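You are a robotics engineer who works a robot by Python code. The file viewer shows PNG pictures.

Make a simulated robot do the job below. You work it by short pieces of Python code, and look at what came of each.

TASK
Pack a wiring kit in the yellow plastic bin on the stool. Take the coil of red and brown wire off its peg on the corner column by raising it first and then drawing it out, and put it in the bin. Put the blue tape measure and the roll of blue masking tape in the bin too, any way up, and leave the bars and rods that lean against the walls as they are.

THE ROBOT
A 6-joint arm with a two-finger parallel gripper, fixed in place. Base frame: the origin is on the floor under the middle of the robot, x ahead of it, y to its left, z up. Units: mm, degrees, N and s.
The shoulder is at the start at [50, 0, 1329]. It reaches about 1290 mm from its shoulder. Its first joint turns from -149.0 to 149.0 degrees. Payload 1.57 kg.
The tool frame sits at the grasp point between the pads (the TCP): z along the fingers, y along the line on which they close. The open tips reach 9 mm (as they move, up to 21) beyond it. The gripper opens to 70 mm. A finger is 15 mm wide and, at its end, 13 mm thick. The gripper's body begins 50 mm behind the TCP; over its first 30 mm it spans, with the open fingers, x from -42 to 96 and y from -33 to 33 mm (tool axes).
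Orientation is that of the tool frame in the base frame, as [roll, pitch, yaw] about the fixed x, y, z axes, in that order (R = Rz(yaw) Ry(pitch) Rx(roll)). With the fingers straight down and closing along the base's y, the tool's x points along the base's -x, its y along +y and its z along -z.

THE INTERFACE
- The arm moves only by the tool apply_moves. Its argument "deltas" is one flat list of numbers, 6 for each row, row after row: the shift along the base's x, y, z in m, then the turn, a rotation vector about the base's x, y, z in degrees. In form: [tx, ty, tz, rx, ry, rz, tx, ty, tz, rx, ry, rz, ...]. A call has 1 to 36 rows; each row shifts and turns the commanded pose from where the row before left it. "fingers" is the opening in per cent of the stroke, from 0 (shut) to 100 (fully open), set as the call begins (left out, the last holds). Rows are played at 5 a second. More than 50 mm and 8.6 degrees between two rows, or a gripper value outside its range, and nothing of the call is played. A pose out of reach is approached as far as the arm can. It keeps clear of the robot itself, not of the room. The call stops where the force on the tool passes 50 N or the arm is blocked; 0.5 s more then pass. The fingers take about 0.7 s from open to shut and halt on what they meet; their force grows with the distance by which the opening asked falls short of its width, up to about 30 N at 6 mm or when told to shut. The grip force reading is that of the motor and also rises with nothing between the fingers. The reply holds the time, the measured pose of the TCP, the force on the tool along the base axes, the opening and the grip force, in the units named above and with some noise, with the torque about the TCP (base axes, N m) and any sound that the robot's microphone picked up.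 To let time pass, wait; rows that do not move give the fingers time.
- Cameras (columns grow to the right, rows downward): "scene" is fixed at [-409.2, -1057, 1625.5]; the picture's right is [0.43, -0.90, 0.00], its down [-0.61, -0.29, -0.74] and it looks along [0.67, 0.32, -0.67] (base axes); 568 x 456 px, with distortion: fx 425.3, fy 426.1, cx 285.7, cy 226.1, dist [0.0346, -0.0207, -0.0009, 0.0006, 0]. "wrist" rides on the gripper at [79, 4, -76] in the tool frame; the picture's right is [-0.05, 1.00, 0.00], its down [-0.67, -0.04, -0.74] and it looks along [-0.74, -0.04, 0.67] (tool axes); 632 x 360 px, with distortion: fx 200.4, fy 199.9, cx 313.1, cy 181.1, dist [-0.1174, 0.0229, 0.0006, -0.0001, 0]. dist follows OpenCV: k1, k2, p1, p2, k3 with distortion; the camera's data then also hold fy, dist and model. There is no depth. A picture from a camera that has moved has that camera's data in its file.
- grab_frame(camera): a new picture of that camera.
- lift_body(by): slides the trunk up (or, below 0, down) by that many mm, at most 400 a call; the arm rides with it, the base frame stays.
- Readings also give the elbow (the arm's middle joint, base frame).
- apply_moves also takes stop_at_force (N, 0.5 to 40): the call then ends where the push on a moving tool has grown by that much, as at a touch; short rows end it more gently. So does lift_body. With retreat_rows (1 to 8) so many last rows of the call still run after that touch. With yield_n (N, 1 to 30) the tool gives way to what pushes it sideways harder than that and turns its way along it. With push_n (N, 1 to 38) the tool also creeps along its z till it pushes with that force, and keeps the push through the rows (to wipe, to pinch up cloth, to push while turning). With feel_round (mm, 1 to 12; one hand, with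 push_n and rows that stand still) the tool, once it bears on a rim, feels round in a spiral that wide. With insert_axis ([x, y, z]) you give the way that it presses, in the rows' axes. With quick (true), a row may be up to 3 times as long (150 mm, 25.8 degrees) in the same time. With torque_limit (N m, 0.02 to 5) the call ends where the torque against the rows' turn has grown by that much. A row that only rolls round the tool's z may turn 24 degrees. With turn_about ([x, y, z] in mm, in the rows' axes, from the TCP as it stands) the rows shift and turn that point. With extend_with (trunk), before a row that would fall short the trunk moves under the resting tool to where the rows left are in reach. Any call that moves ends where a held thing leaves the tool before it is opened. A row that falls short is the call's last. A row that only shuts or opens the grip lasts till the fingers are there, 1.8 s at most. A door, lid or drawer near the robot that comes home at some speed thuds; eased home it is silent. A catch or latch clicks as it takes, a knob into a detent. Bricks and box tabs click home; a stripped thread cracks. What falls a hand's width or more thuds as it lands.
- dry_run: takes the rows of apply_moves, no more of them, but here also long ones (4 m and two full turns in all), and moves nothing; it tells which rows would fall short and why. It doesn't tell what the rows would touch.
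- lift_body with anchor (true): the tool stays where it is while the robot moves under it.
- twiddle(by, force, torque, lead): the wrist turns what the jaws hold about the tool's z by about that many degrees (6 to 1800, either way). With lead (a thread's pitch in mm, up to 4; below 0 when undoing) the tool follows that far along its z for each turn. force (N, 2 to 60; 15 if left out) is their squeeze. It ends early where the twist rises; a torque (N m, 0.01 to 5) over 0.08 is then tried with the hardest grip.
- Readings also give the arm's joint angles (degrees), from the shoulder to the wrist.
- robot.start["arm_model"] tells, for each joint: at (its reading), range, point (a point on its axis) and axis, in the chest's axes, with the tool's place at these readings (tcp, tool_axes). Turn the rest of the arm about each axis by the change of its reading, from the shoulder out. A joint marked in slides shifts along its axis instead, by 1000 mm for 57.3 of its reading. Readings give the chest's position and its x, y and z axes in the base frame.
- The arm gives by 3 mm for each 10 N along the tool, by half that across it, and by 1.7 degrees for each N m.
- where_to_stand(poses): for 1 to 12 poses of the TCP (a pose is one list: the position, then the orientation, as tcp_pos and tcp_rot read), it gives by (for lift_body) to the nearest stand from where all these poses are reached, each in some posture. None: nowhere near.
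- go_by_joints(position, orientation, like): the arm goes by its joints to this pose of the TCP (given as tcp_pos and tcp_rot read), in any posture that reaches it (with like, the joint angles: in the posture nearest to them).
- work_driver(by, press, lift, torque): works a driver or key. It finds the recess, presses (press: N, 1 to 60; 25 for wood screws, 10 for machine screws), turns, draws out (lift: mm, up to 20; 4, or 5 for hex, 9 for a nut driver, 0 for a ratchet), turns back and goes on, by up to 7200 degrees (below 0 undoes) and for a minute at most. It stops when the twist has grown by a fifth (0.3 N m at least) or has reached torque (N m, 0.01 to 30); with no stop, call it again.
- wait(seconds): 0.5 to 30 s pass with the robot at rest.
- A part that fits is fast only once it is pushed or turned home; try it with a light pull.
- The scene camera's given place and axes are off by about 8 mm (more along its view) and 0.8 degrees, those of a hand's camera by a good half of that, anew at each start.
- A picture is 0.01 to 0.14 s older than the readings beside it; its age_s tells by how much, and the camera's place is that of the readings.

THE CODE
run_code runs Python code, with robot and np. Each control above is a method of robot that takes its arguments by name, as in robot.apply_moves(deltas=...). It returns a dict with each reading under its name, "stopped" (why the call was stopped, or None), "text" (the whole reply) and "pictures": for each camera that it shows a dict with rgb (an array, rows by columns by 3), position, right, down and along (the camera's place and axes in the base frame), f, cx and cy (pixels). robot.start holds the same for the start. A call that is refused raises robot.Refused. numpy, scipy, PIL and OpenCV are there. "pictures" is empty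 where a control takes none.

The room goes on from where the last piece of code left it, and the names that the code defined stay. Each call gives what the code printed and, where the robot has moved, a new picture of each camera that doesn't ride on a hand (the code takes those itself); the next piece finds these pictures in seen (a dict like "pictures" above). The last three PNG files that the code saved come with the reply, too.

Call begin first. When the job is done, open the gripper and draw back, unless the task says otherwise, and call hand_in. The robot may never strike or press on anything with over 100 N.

Request:
begin()

```text
The code runs in /workdir/runs/start0.
t: 0.0
tcp_pos: [168.0, -722.0, 1143.2]
tcp_rot: [180.0, 0.0, 180.0]
ft_force: [-0.4, -0.3, 0.3]
moment: [0.0, 0.03, -0.01]
width: 69.7
grip_force: 0.1
joint angles: [80.7, 0.0, 7.1, 7.4, 0.0, -90.0, -80.7]
elbow: [152.4, -624.4, 1329.2]
trunk travel left (down, up): [-824.0, 146.0]
chest position: [-1.6, 0.4, 1328.3]
chest axes: [[1.0, 0.0, 0.0002], [0.0, 1.0, 0.0], [-0.0002, 0.0, 1.0]]
at 0 s; pictures: scene
```

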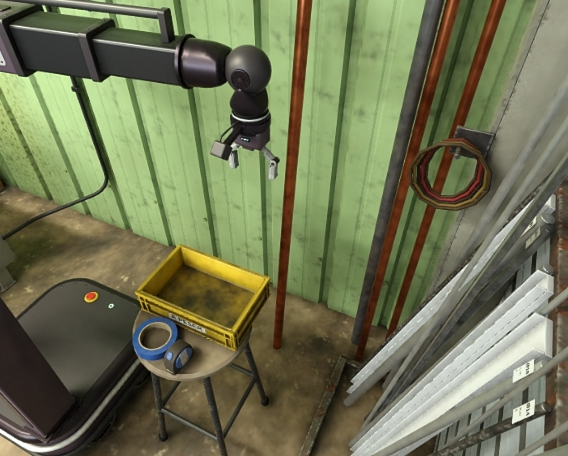

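```python
from PIL import Image
import cv2, pprint
print(robot.start.keys())
pprint.pprint(robot.start['arm_model'])
r=robot.grab_frame(camera='scene'); s=r['pictures']['scene']
print({k:v for k,v in s.items() if k!='rgb'})
Image.fromarray(s['rgb']).resize((568*2,456*2),Image.LANCZOS).save('s.png')
r=robot.grab_frame(camera='wrist'); w=r['pictures']['wrist']
print({k:v for k,v in w.items() if k!='rgb'})
Image.fromarray(w['rgb']).resize((632*2,360*2),Image.LANCZOS).save('w.png')
print(r['text'])
```

```text
dict_keys(['stopped', 'text', 't', 'tcp_pos', 'tcp_rot', 'ft_force', 'moment', 'width', 'grip_force', 'joint angles', 'elbow', 'trunk travel left (down, up)', 'chest position', 'chest axes', 'pictures', 'arm_model'])
{'at': [80.66, 0.01, 7.09, 7.38, 0.0, -90.0, -80.66],
 'axis': [[-0.0002, 0.0, -1.0],
          [0.0, 0.0, 0.0],
          [0.1623, -0.9868, 0.0],
          [0.1623, -0.9868, 0.0],
          [0.1623, -0.9868, 0.0],
          [-0.9867, -0.1622, 0.0003],
          [-0.0003, 0.0, -1.0]],
 'point': [[50.2, 0.1, -109.9],
           [50.3, 0.1, 0.1],
           [128.7, -477.2, 0.2],
           [152.9, -624.1, 0.2],
           [152.9, -624.1, 0.2],
           [169.1, -722.8, 0.2],
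           [169.1, -722.8, -64.8]],
 'range': [[-147.0, 147.0],
           [0.0, 0.0],
           [0.0, 18.0],
           [0.0, 18.0],
           [-164.0, 164.0],
           [-115.0, 115.0],
           [-172.0, 172.0]],
 'slides': [False, False, True, True, False, False, False],
 'tcp': [169.1, -722.8, -185.9],
 'tool_axes': [[-1.0, 0.0001, 0.0003],
               [0.0001, 1.0, 0.0],
               [-0.0003, 0.0, -1.0]]}
{'position': array([ -409.2, -1057. ,  1625.5]), 'right': array([ 0.4273, -0.9041,  0.    ]), 'down': array([-0.6051, -0.286 , -0.743 ]), 'along': array([ 0.6717,  0.3175, -0.6693]), 'f': 425.3, 'cx': 285.7, 'cy': 226.1, 'fy': 426.1, 'dist': array([ 0.0346, -0.0207, -0.0009,  0.0006,  0.    ]), 'model': 'radial', 'age_s': 0.05}
{'position': array([  88.5, -718.1, 1220. ]), 'right': array([ 5.450e-02,  9.985e-01, -4.000e-04]), 'down': array([ 0.6668, -0.0361,  0.7443]), 'along': array([ 0.7433, -0.0408, -0.6679]), 'f': 200.4, 'cx': 313.1, 'cy': 181.1, 'fy': 199.9, 'dist': array([-1.174e-01,  2.290e-02,  6.000e-04, -1.000e-04,  0.000e+00]), 'model': 'radial', 'age_s': 0.044}
taken
at 0 s; pictures: s.png, w.png
```

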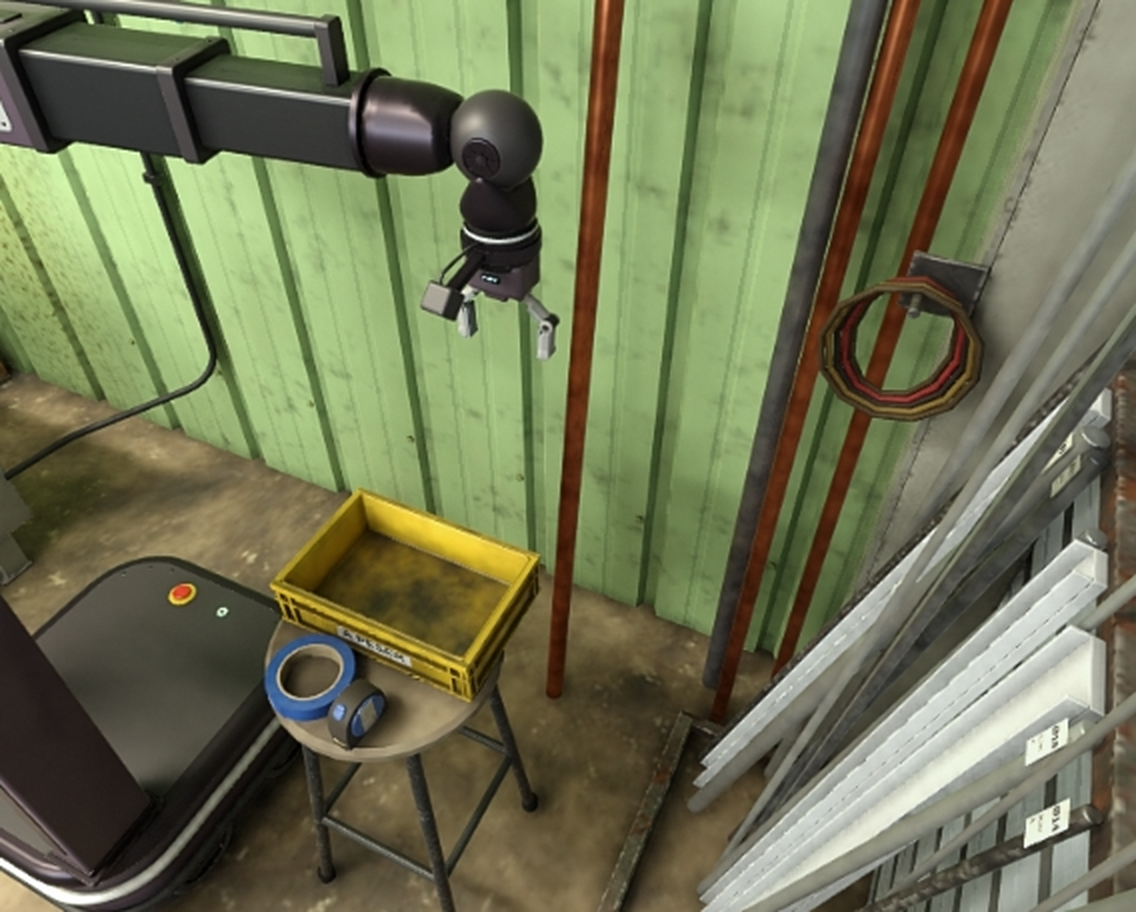

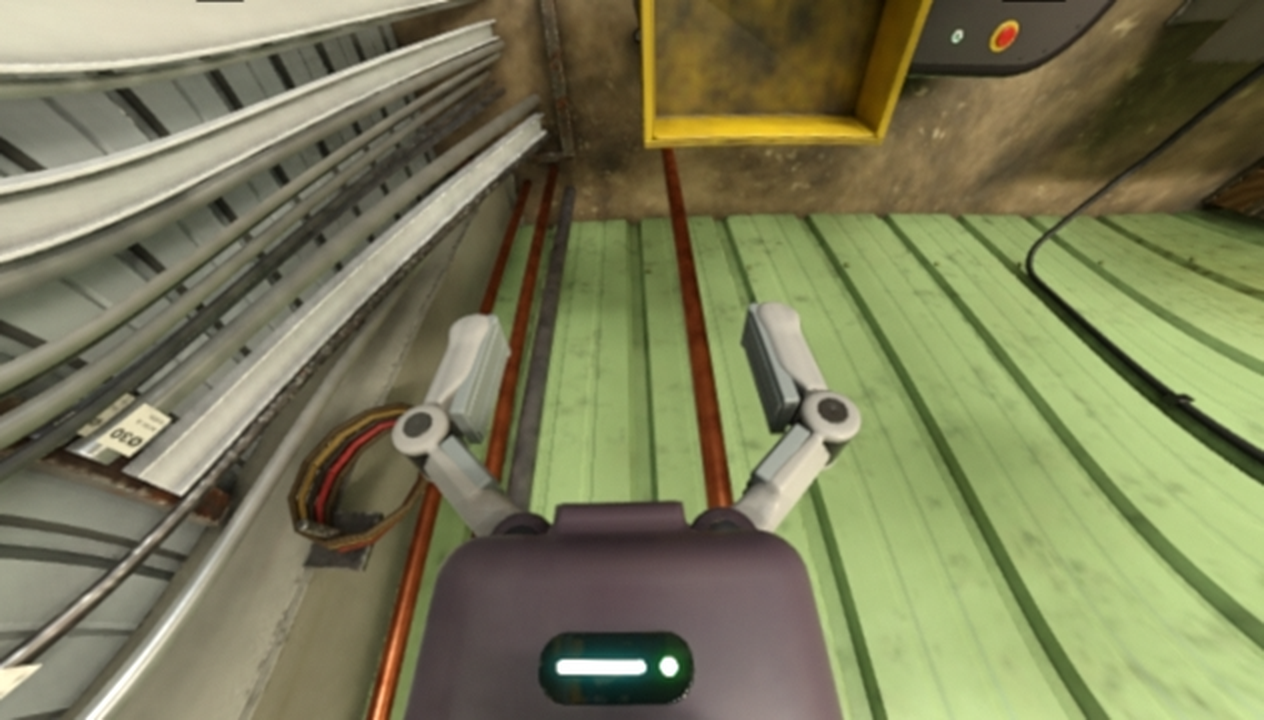

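```python
from scipy.spatial.transform import Rotation as Rot
def ray(p,u,v):
    K=np.array([[p['f'],0,p['cx']],[0,p['fy'],p['cy']],[0,0,1]])
    x=cv2.undistortPointsIter(np.array([[[u,v]]],float),K,np.array(p['dist']),None,None,(cv2.TERM_CRITERIA_COUNT|cv2.TERM_CRITERIA_EPS,100,1e-9))[0,0]
    d=x[0]*np.array(p['right'])+x[1]*np.array(p['down'])+np.array(p['along'])
    return np.array(p['position'],float),d/np.linalg.norm(d)
def proj(p,P):
    P=np.atleast_2d(np.array(P,float))
    R=np.array([p['right'],p['down'],p['along']])
    c=(P-p['position'])@R.T
    K=np.array([[p['f'],0,p['cx']],[0,p['fy'],p['cy']],[0,0,1]])
    return cv2.projectPoints(c,np.zeros(3),np.zeros(3),K,np.array(p['dist']))[0][:,0]
def tri(*obs):
    A=np.zeros((3,3));b=np.zeros(3);rs=[]
    for p,u,v in obs:
        o,d=ray(p,u,v);M=np.eye(3)-np.outer(d,d);A+=M;b+=M@o;rs.append((o,M))
    X=np.linalg.solve(A,b)
    return X.round(1),[round(float(np.linalg.norm(M@(X-o))),1) for o,M in rs]
def onz(p,u,v,z):
    o,d=ray(p,u,v);return (o+d*(z-o[2])/d[2]).round(1)
def crop(p,box,k,name,grid=True):
    from PIL import ImageDraw
    x0,y0,x1,y1=box
    im=Image.fromarray(p['rgb']).crop(box).resize(((x1-x0)*k,(y1-y0)*k),Image.BICUBIC)
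    if grid:
        d=ImageDraw.Draw(im)
        st=10 if (x1-x0)<=160 else 20 if (x1-x0)<=320 else 50
        for x in range((x0//st+1)*st,x1,st):
            X=(x-x0+.5)*k;d.line([(X,0),(X,8)],fill=(0,255,255));d.text((X+2,8),str(x),fill=(0,255,255))
        for y in range((y0//st+1)*st,y1,st):
            Y=(y-y0+.5)*k;d.line([(0,Y),(8,Y)],fill=(0,255,255));d.text((10,Y-4),str(y),fill=(0,255,255))
        for x in range((x0//st+1)*st,x1,st):
            for y in range((y0//st+1)*st,y1,st):
                X=(x-x0+.5)*k;Y=(y-y0+.5)*k;d.ellipse([X-1,Y-1,X+1,Y+1],fill=(0,255,255))
    im.save(name)
s0,w0=s,w
print('bin far right',tri((s0,269.5,278),(w0,322.5,73)))
print('bin far left',tri((s0,179,244.5),(w0,441,71)))
print('coil',tri((s0,451,173),(w0,180,239)))
crop(s0,(390,100,520,230),7,'a.png');crop(w0,(120,180,240,300),7,'b.png');crop(s0,(120,230,280,390),6,'c.png')
```

```text
bin far right (array([ 237.6, -705.9,  782.2]), [1.3, 1.3])
bin far left (array([ 232.8, -440.4,  789.1]), [14.8, 14.8])
coil (array([  501.8, -1055.2,  1034.3]), [12.2, 12.2])
at 0 s; pictures: a.png, b.png, c.png
```

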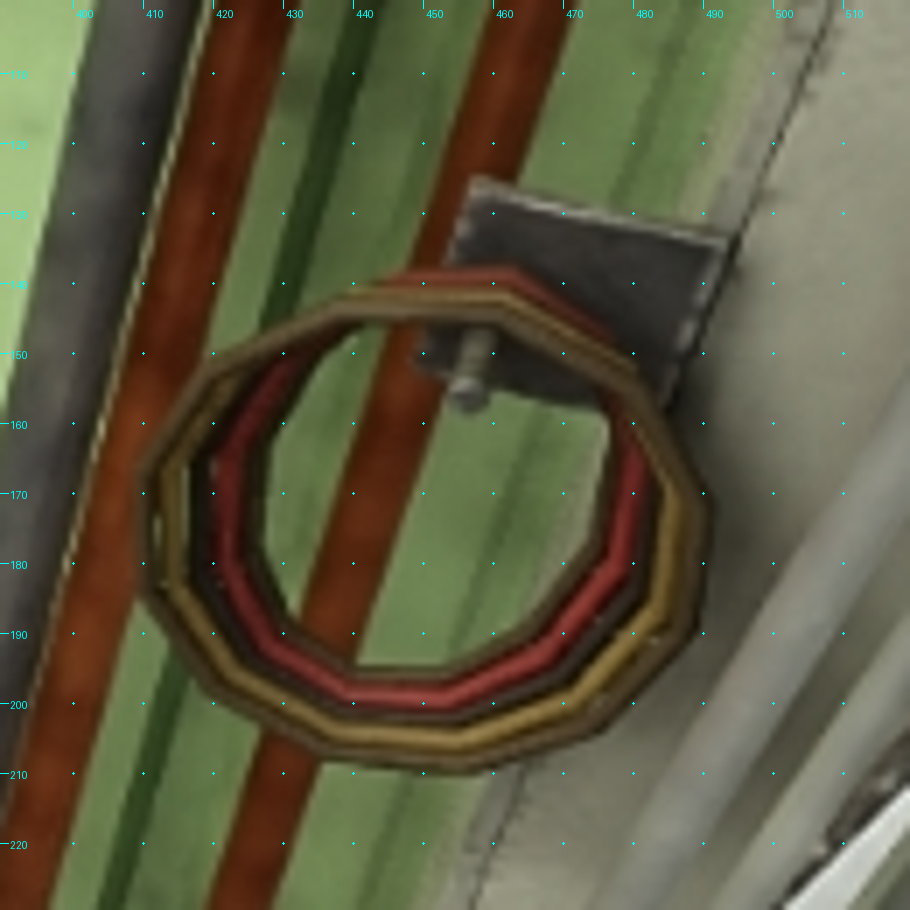

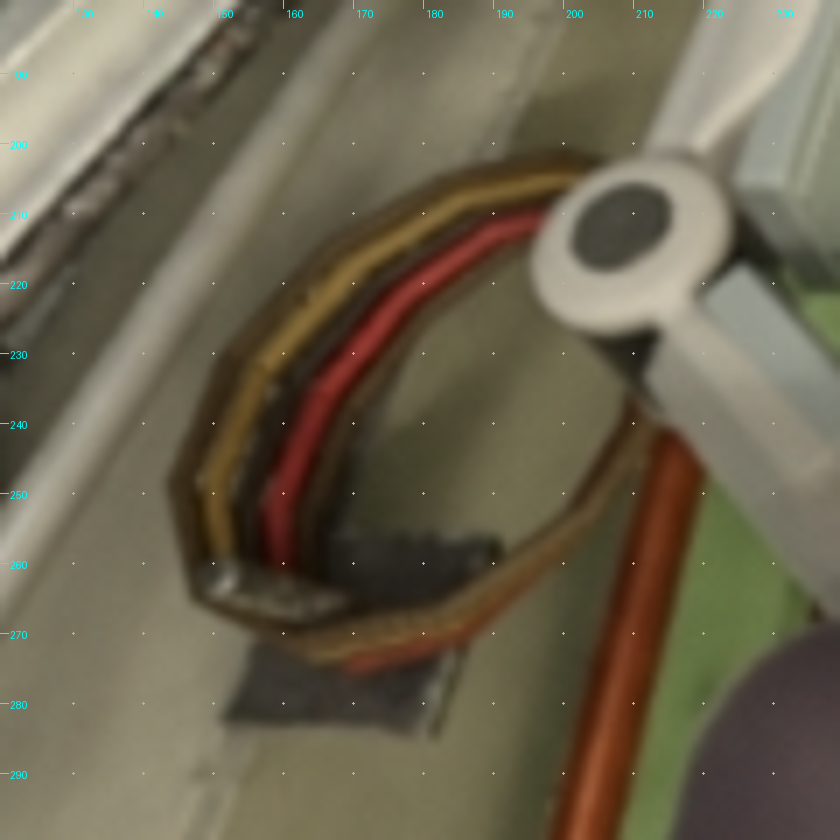

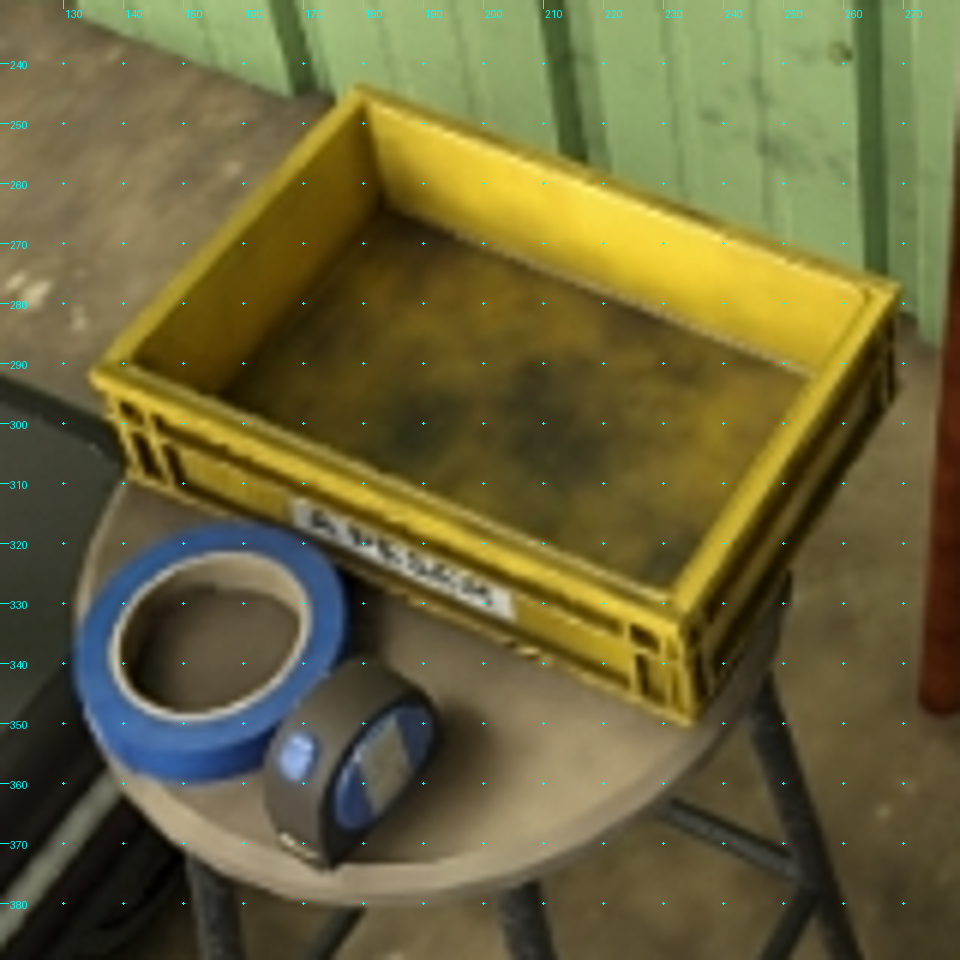

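```python
print('peg tip',tri((s0,456.3,155.5),(w0,151.5,262.5)))
print('plate TL',tri((s0,457.5,125.5),(w0,180,284)))
print('plate TR',tri((s0,493,134.5),(w0,151,282.5)))
print('plate BL',tri((s0,449.5,150.5),(w0,189,257)))
for z in (770,782,795):
    print(z,[onz(s0,u,v,z) for u,v in [(179,244),(269.5,277.5),(233,333.5),(134.5,292)]])
    print(z,[onz(w0,u,v,z) for u,v in [(441,71),(322.5,73)]])
print('rod foot',onz(s0,277,348,0),onz(s0,355,343,0),onz(s0,359,361,0))
print('wall foot',onz(s0,300,295,0),onz(s0,100,218,0),onz(w0,400,108,0))
```

```text
peg tip (array([  452.7, -1055.8,  1110.4]), [12.6, 12.6])
plate TL (array([  545.2, -1040.3,  1128.6]), [15.8, 15.8])
plate TR (array([  542.1, -1116.1,  1128. ]), [13.5, 13.5])
plate BL (array([  538.1, -1038.1,  1066.8]), [15.2, 15.2])
770 [array([ 249.4, -407.3,  770. ]), array([ 247.4, -699.2,  770. ]), array([  57. , -699.9,  770. ]), array([  56.9, -409.1,  770. ])]
770 [array([ 241.7, -445.3,  770. ]), array([ 242.7, -706.5,  770. ])]
782 [array([ 240.1, -416.5,  782. ]), array([ 238.2, -704.2,  782. ]), array([  50.4, -704.9,  782. ]), array([  50.4, -418.2,  782. ])]
782 [array([ 237.6, -452.5,  782. ]), array([ 238.6, -706.8,  782. ])]
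795 [array([ 230.1, -426.3,  795. ]), array([ 228.2, -709.6,  795. ]), array([  43.3, -710.4,  795. ]), array([  43.3, -428. ,  795. ])]
795 [array([ 233.2, -460.4,  795. ]), array([ 234.1, -707.1,  795. ])]
rod foot [ 494.7 -588.     0. ] [ 662.9 -884.8   -0. ] [ 587.5 -927.3    0. ]
wall foot [ 802.1 -560.9    0. ] [824.5 718.    0. ] [ 747.8 -175.2    0. ]
at 0 s; pictures: none, as the robot has not moved
```

```python
tcp=np.array([168,-722,1143.2])
pts=[tcp+[0,35,-9],tcp+[0,-35,-9],tcp+[0,48,-9],tcp+[0,-48,-9],tcp+[0,0,186]]
print(proj(s0,pts));print(proj(w0,pts[:4]))
crop(s0,(190,30,310,190),6,'a.png');crop(w0,(180,130,450,280),4,'b.png');crop(w0,(300,0,500,100),6,'c.png')
```

```text
[[240.85404853 180.04636904]
 [272.81269446 189.32463424]
 [235.1006963  178.37405552]
 [278.93836957 191.10085919]
 [251.04344306  87.06828741]]
[[373.99331164 160.57972428]
 [255.16439722 165.27673792]
 [395.89755347 159.89029731]
 [234.36876573 166.26466002]]
at 0 s; pictures: a.png, b.png, c.png
```

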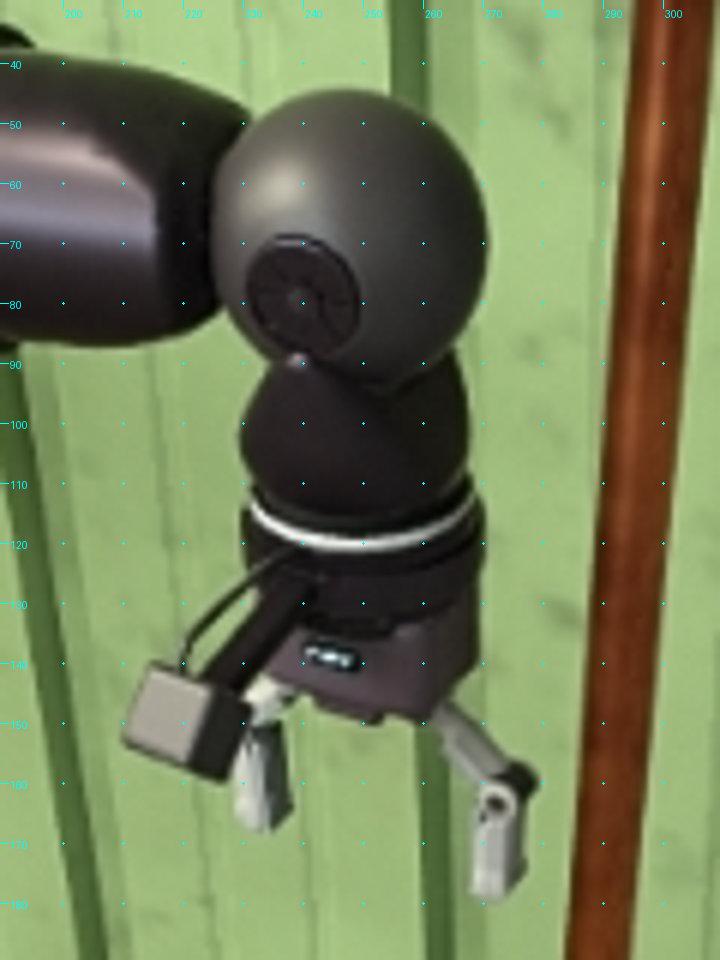

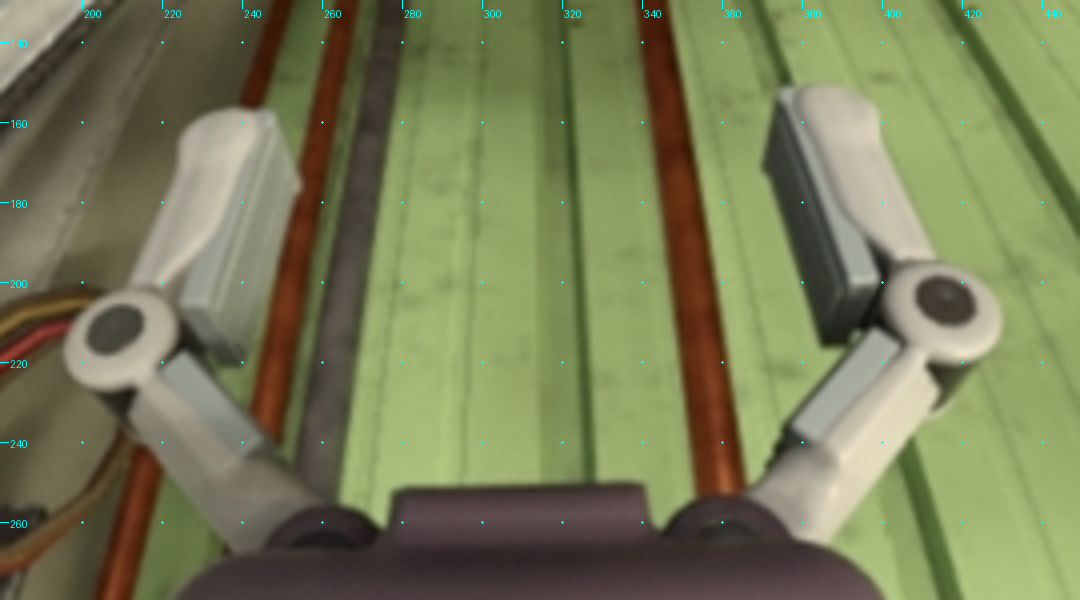

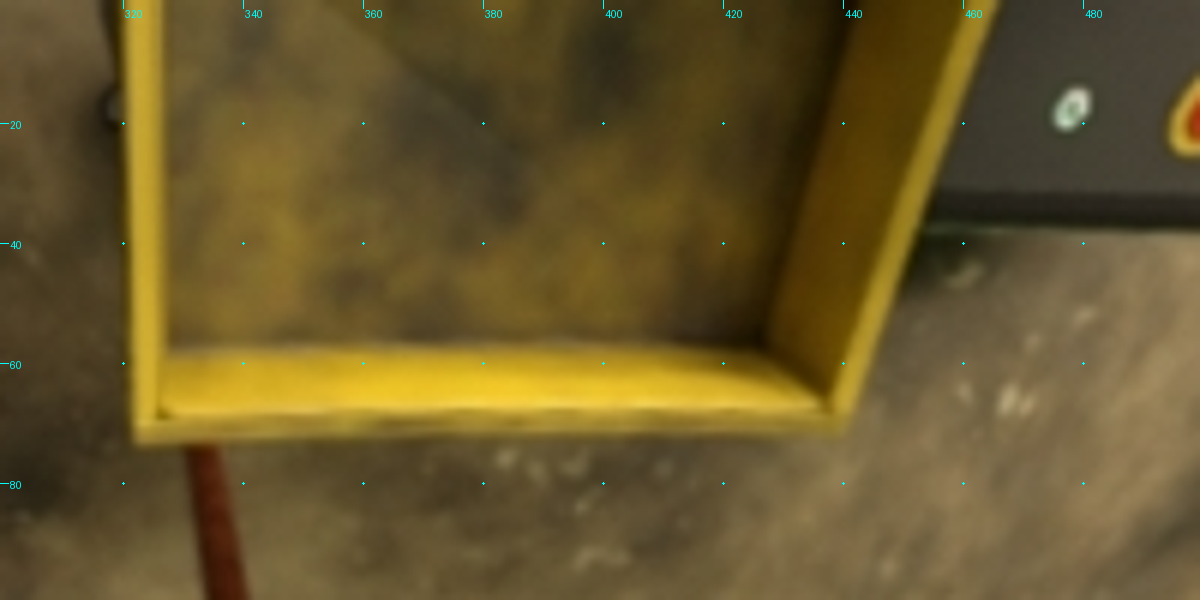

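```python
print(robot.dry_run(deltas=[0,0,-0.02,0,0,0]*10)['text'])
print(robot.dry_run(deltas=[-0.02,0,0,0,0,0]*10)['text'])
print(robot.dry_run(deltas=[0,0,0,0,-5,0]*10)['text'])
print(robot.dry_run(deltas=[0,0,0,0,5,0]*10)['text'])
```

```text
would fall short: row 1, 2, 3, 4, 5, 6, 7, 8, 9, 10 (row 1: the arm can't take that pose from this posture; short by 20.0 mm and 0.0 degrees; the last pose is in reach with the trunk moved by -200.0 mm; with extend_with the robot looks for a place from which the rows are in reach)
every row is in reach
would fall short: row 8, 9, 10 (row 8: the arm can't take that pose from this posture; short by 1.0 mm and 4.0 degrees; no clear posture reaches the last pose from here; with extend_with the robot looks for a place from which the rows are in reach)
would fall short: row 8, 9, 10 (row 8: the arm can't take that pose from this posture; short by 1.0 mm and 4.0 degrees; no clear posture reaches the last pose from here; with extend_with the robot looks for a place from which the rows are in reach)
at 0 s; pictures: scene
```

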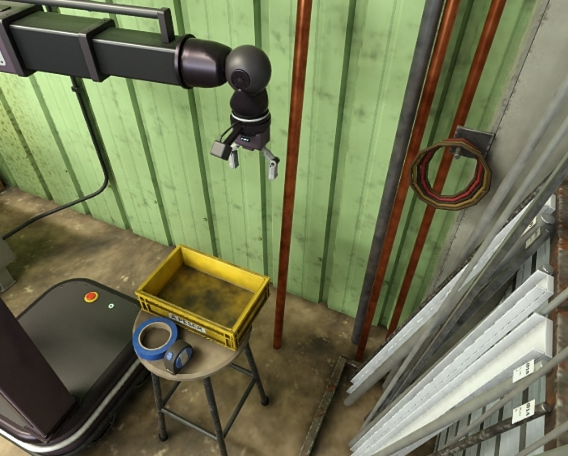

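```python
print(robot.dry_run(deltas=[0,0,-0.002,0,0,0]*30)['text'])
print(robot.dry_run(deltas=[0,0,0.002,0,0,0]*30)['text'])
print(robot.dry_run(deltas=[0,0,0.005,0,0,0]*30)['text'])
print(robot.dry_run(deltas=[0,0,0.01,0,0,0]*10)['text'])
print(robot.dry_run(deltas=[0,0,0.02,0,0,0]*5)['text'])
print(robot.dry_run(deltas=[0,0,0,0,2,0]*30)['text'])
print(robot.dry_run(deltas=[0,0,0,2,0,0]*30)['text'])
print(robot.dry_run(deltas=[0,0,0,-2,0,0]*30)['text'])
```

```text
would fall short: row 2, 4, 6, 8, 10, 12, 14, 16, 18, 20, 22, 24, 26, 28, 30 (row 2: the arm can't take that pose from this posture; short by 4.0 mm and 0.0 degrees; no clear posture reaches the last pose from here; with extend_with the robot looks for a place from which the rows are in reach)
would fall short: row 2, 4, 6, 8, 10, 12, 14, 16, 18, 20, 22, 24, 26, 28, 30 (row 2: the arm can't take that pose from this posture; short by 4.0 mm and 0.0 degrees; no clear posture reaches the last pose from here; with extend_with the robot looks for a place from which the rows are in reach)
would fall short: row 1, 2, 3, 4, 5, 6, 7, 8, 9, 10, 11, 12, 13, 14, 15, 16, 17, 18, 19, 20, 21, 22, 23, 24, 25, 26, 27, 28, 29, 30 (row 1: the arm can't take that pose from this posture; short by 5.0 mm and 0.0 degrees; no clear posture reaches the last pose from here; with extend_with the robot looks for a place from which the rows are in reach)
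would fall short: row 1, 2, 3, 4, 5, 6, 7, 8, 9, 10 (row 1: the arm can't take that pose from this posture; short by 10.0 mm and 0.0 degrees; the last pose is in reach with the trunk moved by 100.0 mm; with extend_with the robot looks for a place from which the rows are in reach)
would fall short: row 1, 2, 3, 4, 5 (row 1: the arm can't take that pose from this posture; short by 20.0 mm and 0.0 degrees; the last pose is in reach with the trunk moved by 100.0 mm; with extend_with the robot looks for a place from which the rows are in reach)
every row is in reach
would fall short: row 24, 26, 28, 30 (row 24: joint 5 at its end (1 is at the shoulder); short by 0.0 mm and 4.0 degrees; no clear posture reaches the last pose from here; with extend_with the robot looks for a place from which the rows are in reach)
every row is in reach
at 0 s; pictures: scene
```

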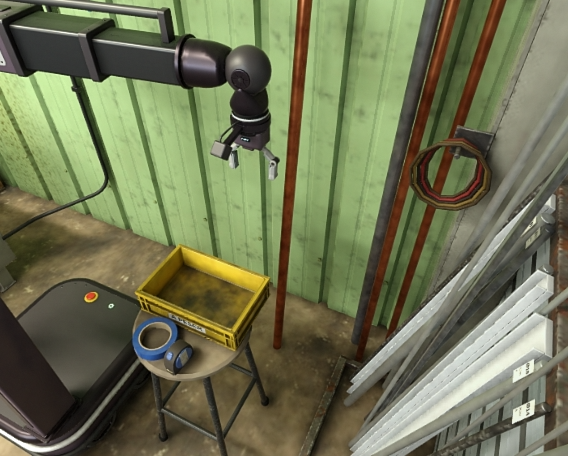

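```python
L=186.0
state={}
log=[]
def upd(r):
    if 'tcp_pos' in r:
        state['p']=np.array(r['tcp_pos'],float);state['R']=Rot.from_euler('xyz',r['tcp_rot'],degrees=True);state['r']=r
    return r
upd(robot.start)
def Wc(): return state['p']-L*state['R'].as_matrix()[:,2]
def brief(r):
    print('pos',r['tcp_pos'],'rot',r['tcp_rot'],'F',r['ft_force'],'M',r['moment'],'w',r['width'],'g',r['grip_force'],'J',r['joint angles'],'stop',r['stopped'])
    for l in r['text'].split('\n'):
        if not any(l.startswith(k) for k in ['t:','tcp_','ft_force','moment','width','grip_force','joint angles','elbow','trunk travel','chest']): print('   >',l)
def rows_to(Wxy,R1,step=25,astep=5):
    W0=Wc();R0=state['R'];W1=np.array([Wxy[0],Wxy[1],W0[2]])
    rv=(R1*R0.inv()).as_rotvec()
    n=int(max(1,np.ceil(np.linalg.norm(W1-W0)/step),np.ceil(np.degrees(np.linalg.norm(rv))/astep)))
    rows=[];pp=state['p']
    for i in range(1,n+1):
        Ri=Rot.from_rotvec(rv*i/n)*R0
        p=W0+(W1-W0)*i/n+L*Ri.as_matrix()[:,2]
        rows.append(list((p-pp)/1000)+list(np.degrees(rv)/n));pp=p
    return rows
def play(rows,**kw):
    for i in range(0,len(rows),36):
        r=upd(robot.apply_moves(deltas=[float(x) for row in rows[i:i+36] for x in row],**kw))
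        if r['stopped']: break
    brief(r);return r
def goW(Wxy,R1=None,step=25,astep=5,**kw):
    return play(rows_to(Wxy,state['R'] if R1 is None else R1,step,astep),**kw)
def goT(xy,R1=None,**kw):
    R1=state['R'] if R1 is None else R1
    return goW(np.array(xy[:2])-L*R1.as_matrix()[:2,2],R1,**kw)
def lift(by,**kw):
    r=upd(robot.lift_body(by=float(by),**kw));brief(r);return r
def liftto(z,**kw): return lift(z-state['p'][2],**kw)
def grip(pc,n=5):
    return play([[0]*6]*n,fingers=pc)
def snap(name=None):
    w=robot.grab_frame(camera='wrist')['pictures']['wrist'];s=robot.grab_frame(camera='scene')['pictures']['scene']
    log.append(dict(w=w,s=s,p=state['p'].copy(),R=state['R'],W=Wc(),width=state['r']['width']))
    if name: Image.fromarray(w['rgb']).resize((632*2,360*2),Image.BICUBIC).save(name)
    print('snap',len(log)-1)
    return w
def RR(z,x):
    z=np.array(z,float);z/=np.linalg.norm(z);x=np.array(x,float);x-=z*(x@z);x/=np.linalg.norm(x)
    return Rot.from_matrix(np.array([x,np.cross(z,x),z]).T)
Rdown=RR([0,0,-1],[-1,0,0])
snap()
goW([110,-600],Rot.from_euler('y',25,degrees=True)*Rdown)
w1=snap('w1.png')
```

```text
snap 0
pos [31.3, -601.3, 1162.1] rot [180.0, -24.9, 180.0] F [-0.4, 0.0, 0.5] M [-0.01, 0.01, 0.01] w 69.7 g 0.0 J [84.2, 0.0, 3.4, 3.7, -24.9, -92.3, -84.9] stop None
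   > joints allow a turn about the tool's z of: [250.0, -80.0]
snap 1
at 2 s; pictures: scene, w1.png
```

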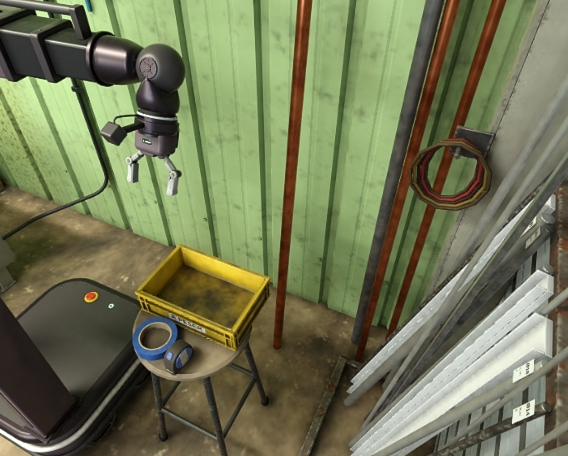

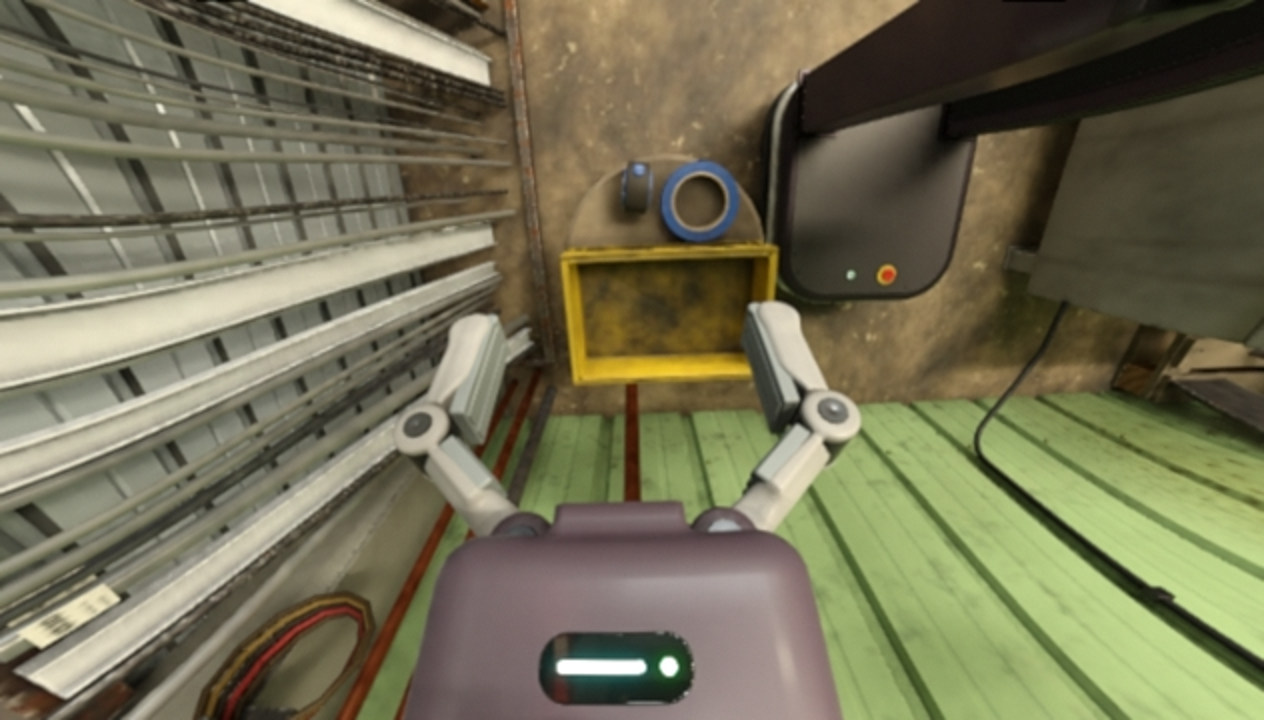

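```python
lift(-230)
w2=snap('w2.png')
goW([230,-540],Rot.from_euler('y',30,degrees=True)*Rdown)
w3=snap('w3.png')
goW([200,-720],Rot.from_euler('y',30,degrees=True)*Rdown)
w4=snap('w4.png')
```

```text
pos [31.5, -600.6, 930.1] rot [180.0, -25.1, -179.9] F [-0.3, -0.5, -1.0] M [0.0, -0.01, 0.03] w 69.7 g 0.1 J [84.2, 0.0, 3.4, 3.7, -25.0, -92.5, -84.8] stop None
snap 2
pos [137.9, -539.8, 938.0] rot [179.9, -29.9, -179.9] F [-0.5, -0.4, 0.2] M [-0.01, -0.05, -0.01] w 69.7 g 0.0 J [71.5, 0.0, 2.4, 2.7, -28.6, -99.2, -73.9] stop None
   > joints allow a turn about the tool's z of: [240.0, -90.0]
snap 3
pos [106.8, -722.8, 938.1] rot [179.8, -30.1, -179.9] F [0.4, -1.2, -0.2] M [0.04, -0.01, -0.01] w 69.7 g 0.1 J [78.3, 0.0, 7.3, 7.5, -29.7, -96.0, -79.9] stop None
   > joints allow a turn about the tool's z of: [250.0, -90.0]
snap 4
at 8 s; pictures: scene, w2.png, w3.png, w4.png
```

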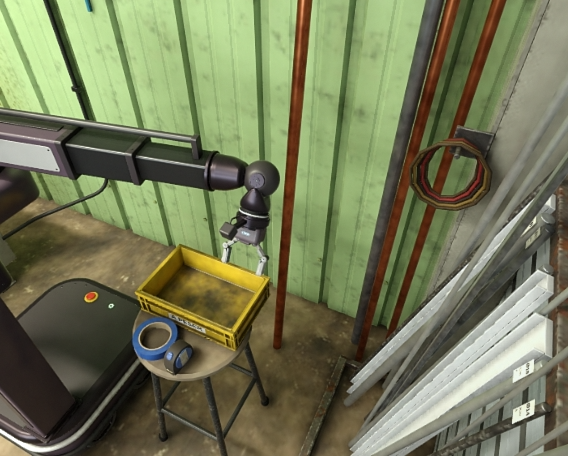

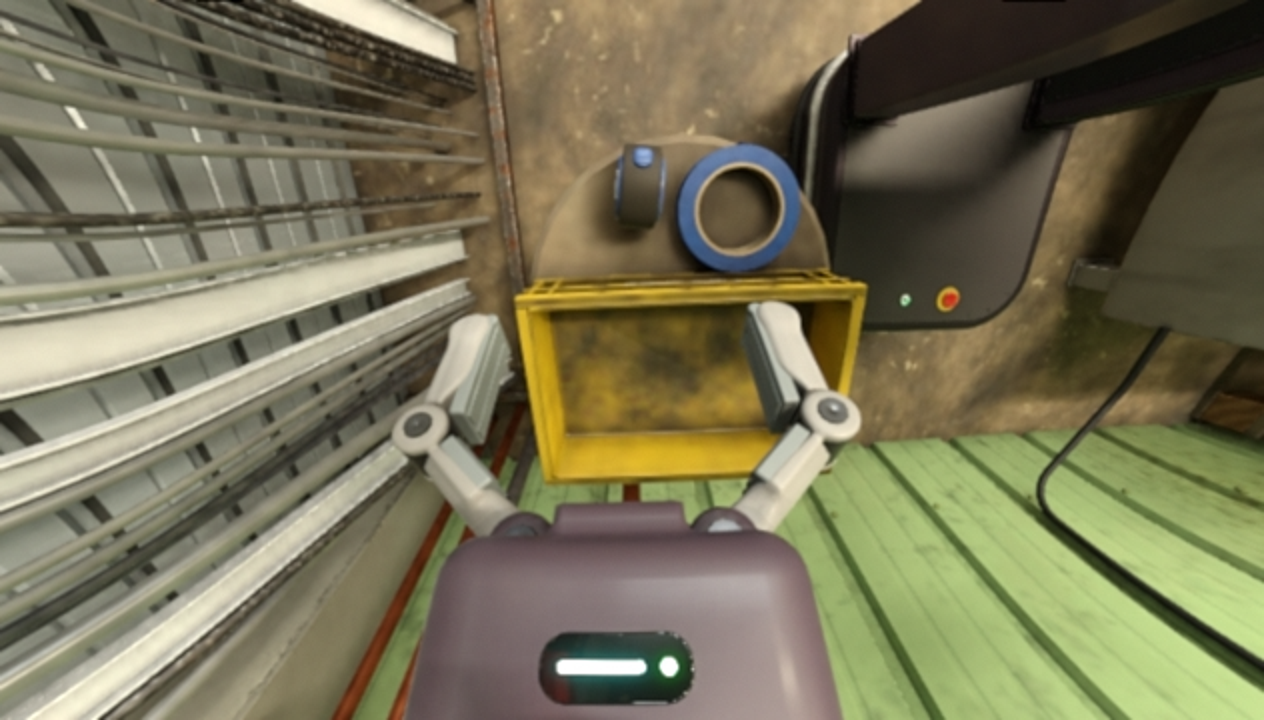

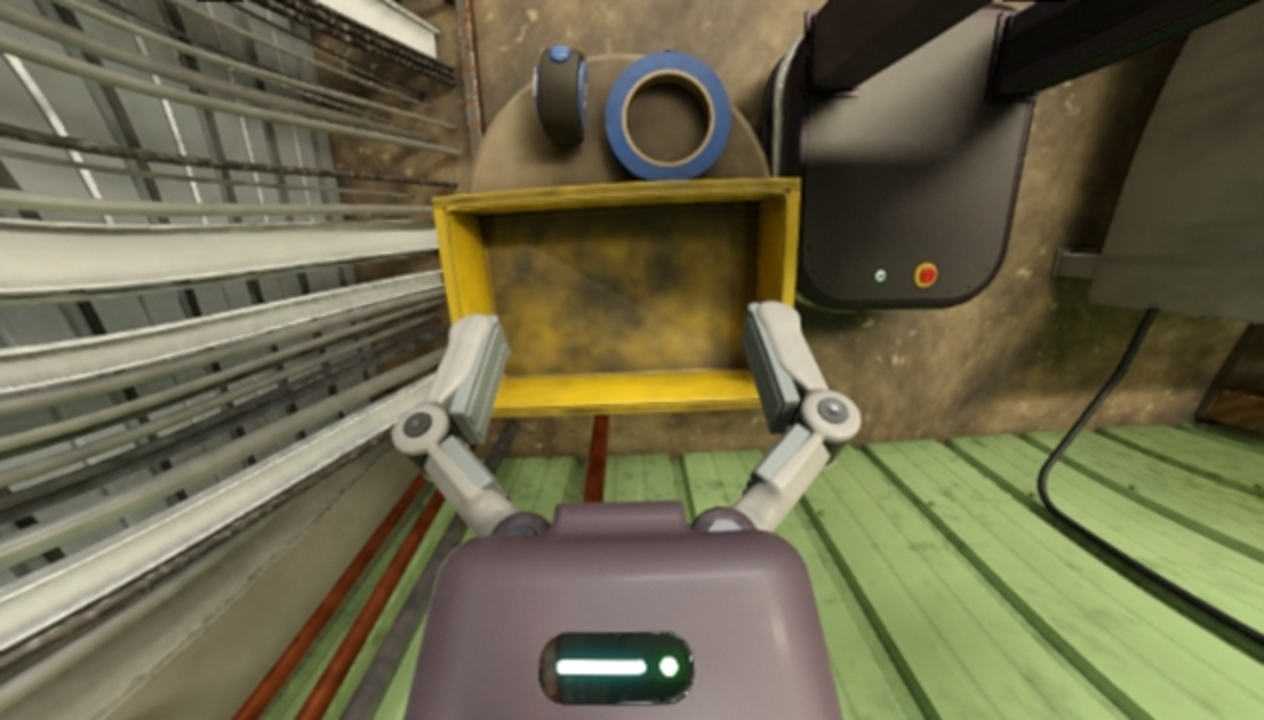

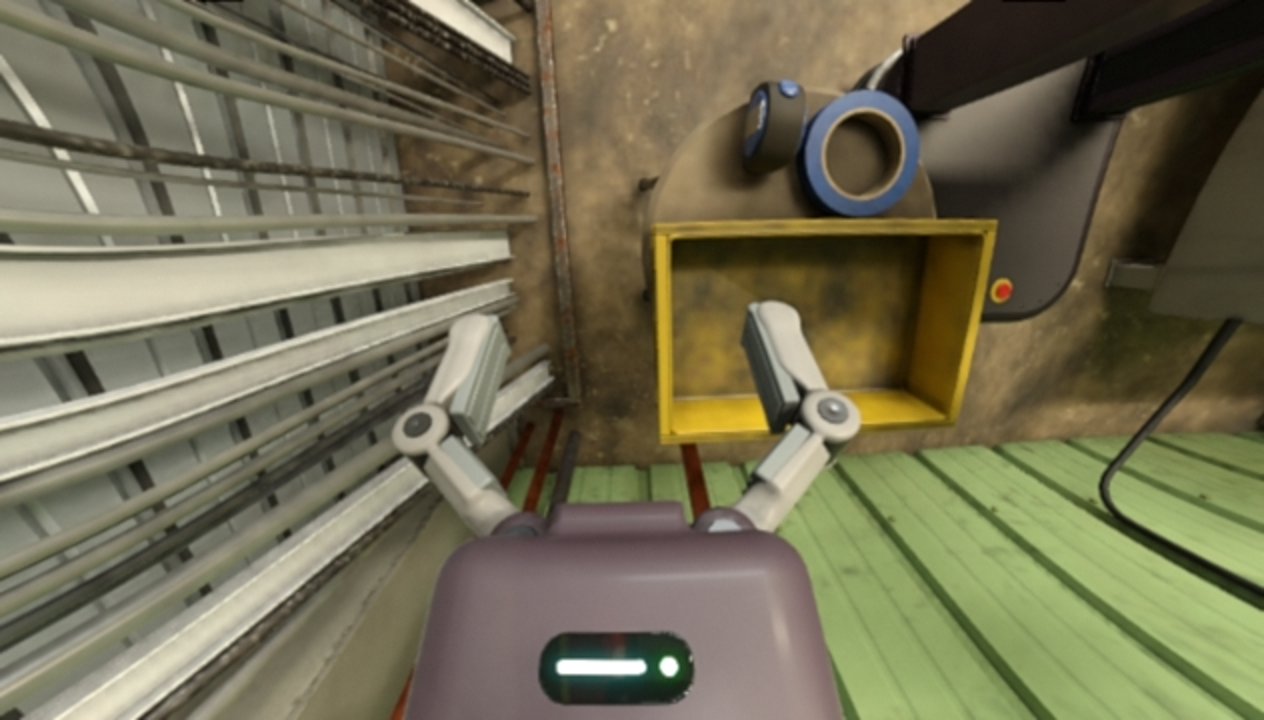

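```python
def h(p,u,v): return (p,(u+.5)/2-.5,(v+.5)/2-.5)
print('rim near -y',tri(h(w1,561,254),h(w2,515,297),h(w3,432,199),h(w4,653,224)))
print('rim near +y',tri(h(w1,778,246),h(w2,867,284),h(w3,800,178),h(w4,997,220)))
print('rim far -y',tri(h(w0,644,147),h(w1,573,385),h(w2,546,484),h(w4,661,444)))
print('rim far +y',tri(h(w0,881,142),h(w4,958,424)))
print('floor far -y',tri(h(w1,586,357),h(w2,565,434),h(w4,675,398)))
print('floor near -y',tri(h(w3,484,216),h(w4,674,241)))
print('floor far +y',tri(h(w0,855,115),h(w4,907,388)))
print('button',tri(h(w1,639,170),h(w2,643,156),h(w3,560,52),h(w4,789,89)))
print('roll',tri(h(w1,700,201),h(w2,740,209),h(w3,668,117),h(w4,863,154)))
crop(w2,(290,55,420,150),8,'a.png');crop(w3,(250,10,380,105),8,'b.png');crop(w4,(350,25,480,120),8,'c.png')
```

```text
rim near -y (array([  67.7, -704.7,  703.8]), [4.1, 2.5, 2.0, 0.3])
rim near +y (array([  67. , -404.5,  704.1]), [3.9, 2.4, 1.6, 0.3])
rim far -y (array([ 264.2, -704.1,  709.9]), [2.6, 3.0, 3.6, 1.9])
rim far +y (array([ 259.1, -411.7,  712.7]), [1.9, 1.9])
floor far -y (array([ 235.9, -686.4,  664.1]), [3.0, 2.0, 2.5])
floor near -y (array([  83.3, -682.9,  648.8]), [0.2, 0.2])
floor far +y (array([ 250.7, -415.8,  634.7]), [0.7, 0.7])
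button (array([ -37.7, -591.7,  689.1]), [3.2, 2.0, 0.3, 1.4])
roll (array([   6.3, -504.8,  650.6]), [3.8, 2.9, 0.4, 0.6])
at 8 s; pictures: a.png, b.png, c.png
```

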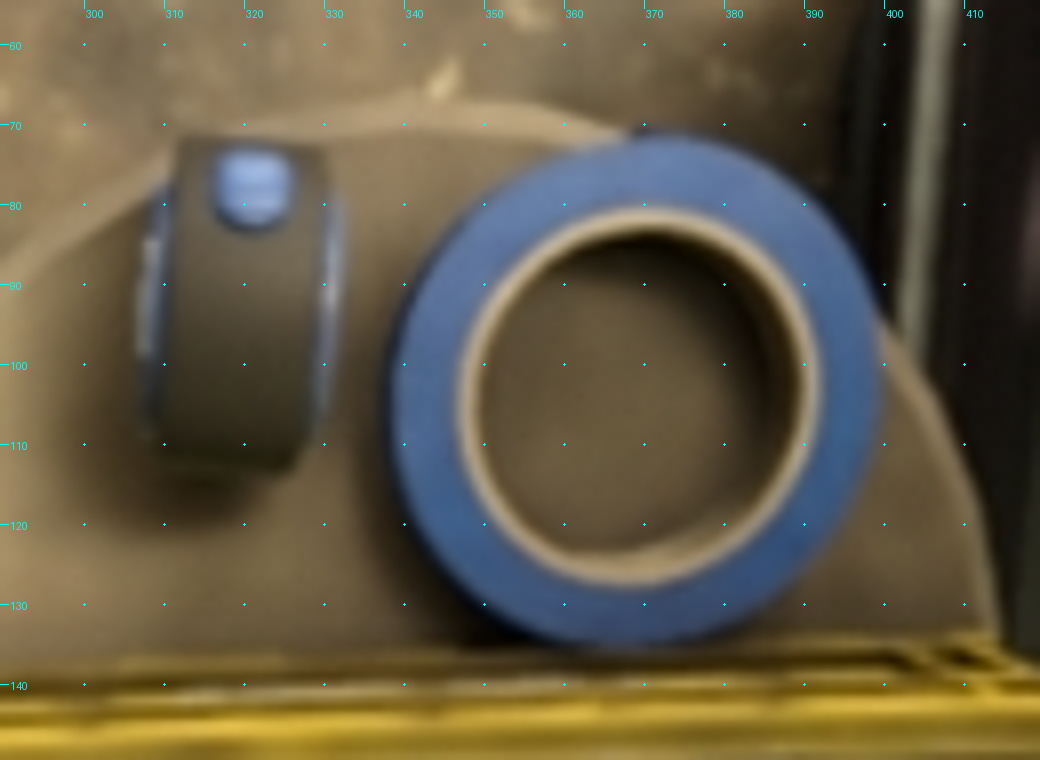

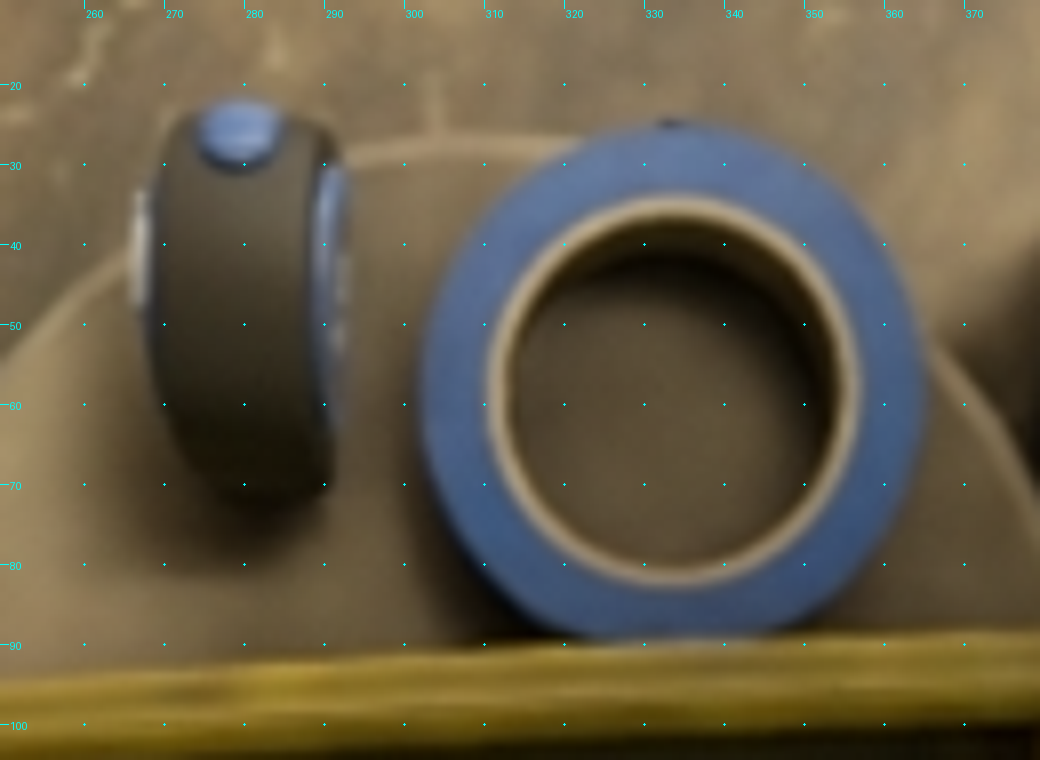

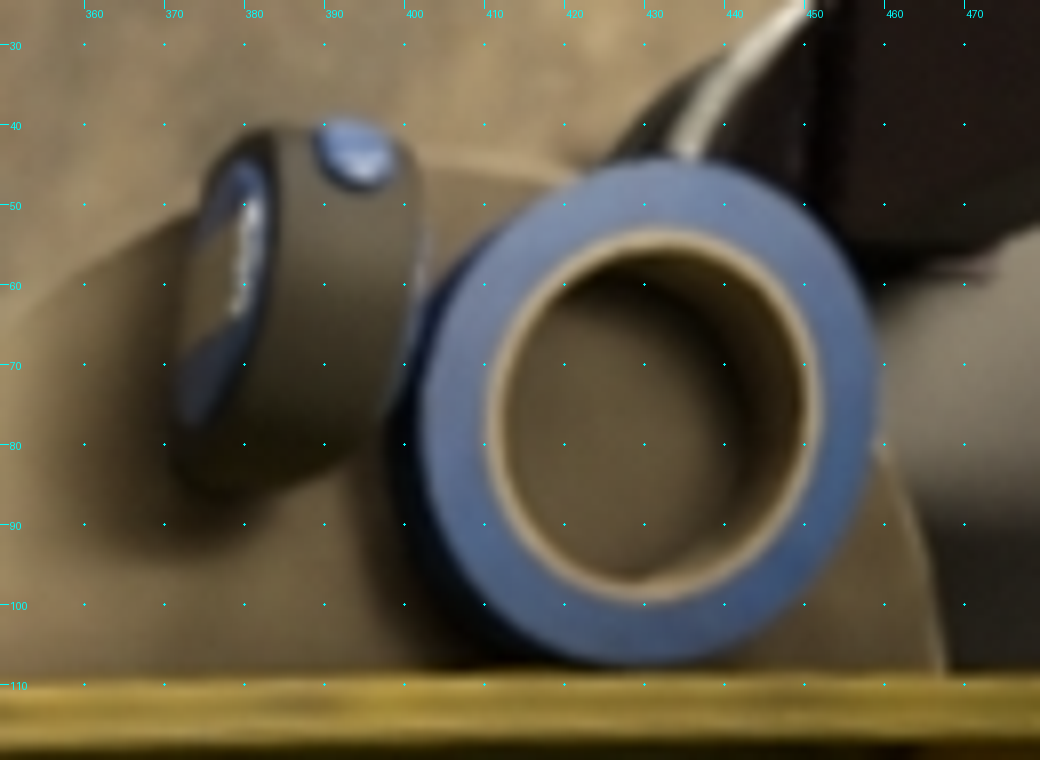

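```python
lift(150)
def lookR(W,T,up_off=20):
    # tool x as near to up as possible; target up_off degrees above the picture centre
    R=RR([1,0,-1],[0,0,1])
    for _ in range(10):
        c=W+R.apply([79,4,-76+L]);d=(T-c)/np.linalg.norm(T-c)
        side=np.cross([0,0,1],d);side/=np.linalg.norm(side)   # left
        z=Rot.from_rotvec(side*np.radians(48+up_off)).apply(d) # pitched down, camera underneath/behind
        x=Rot.from_rotvec(side*np.radians(90)).apply(z)
        R=RR(z,x)
    return R
T=np.array([520,-1060,1000.])
Wn=np.array([250,-850,Wc()[2]])
R=lookR(Wn,T,0);print(R.as_matrix().round(2),Wn+R.apply([0,0,L]))
goW(Wn,R)
w5=snap('w5.png')
```

```text
pos [105.6, -721.0, 1086.3] rot [180.0, -30.0, -180.0] F [0.2, 0.5, 0.2] M [0.0, -0.02, -0.03] w 69.7 g 0.0 J [78.3, 0.0, 7.2, 7.5, -29.6, -95.9, -79.9] stop None
[[-0.71  0.62  0.33]
 [ 0.57  0.78 -0.26]
 [-0.42 -0.   -0.91]] [ 310.83135231 -898.46553538 1078.42322022]
pos [310.9, -898.4, 1080.6] rot [179.5, 24.6, 141.4] F [0.6, -0.1, -0.6] M [-0.01, -0.01, 0.02] w 69.7 g 0.1 J [76.8, 0.0, 11.2, 11.4, 16.1, -71.1, -40.8] stop None
   > joints allow a turn about the tool's z of: [210.0, -130.0]
snap 5
at 14 s; pictures: scene, w5.png
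```

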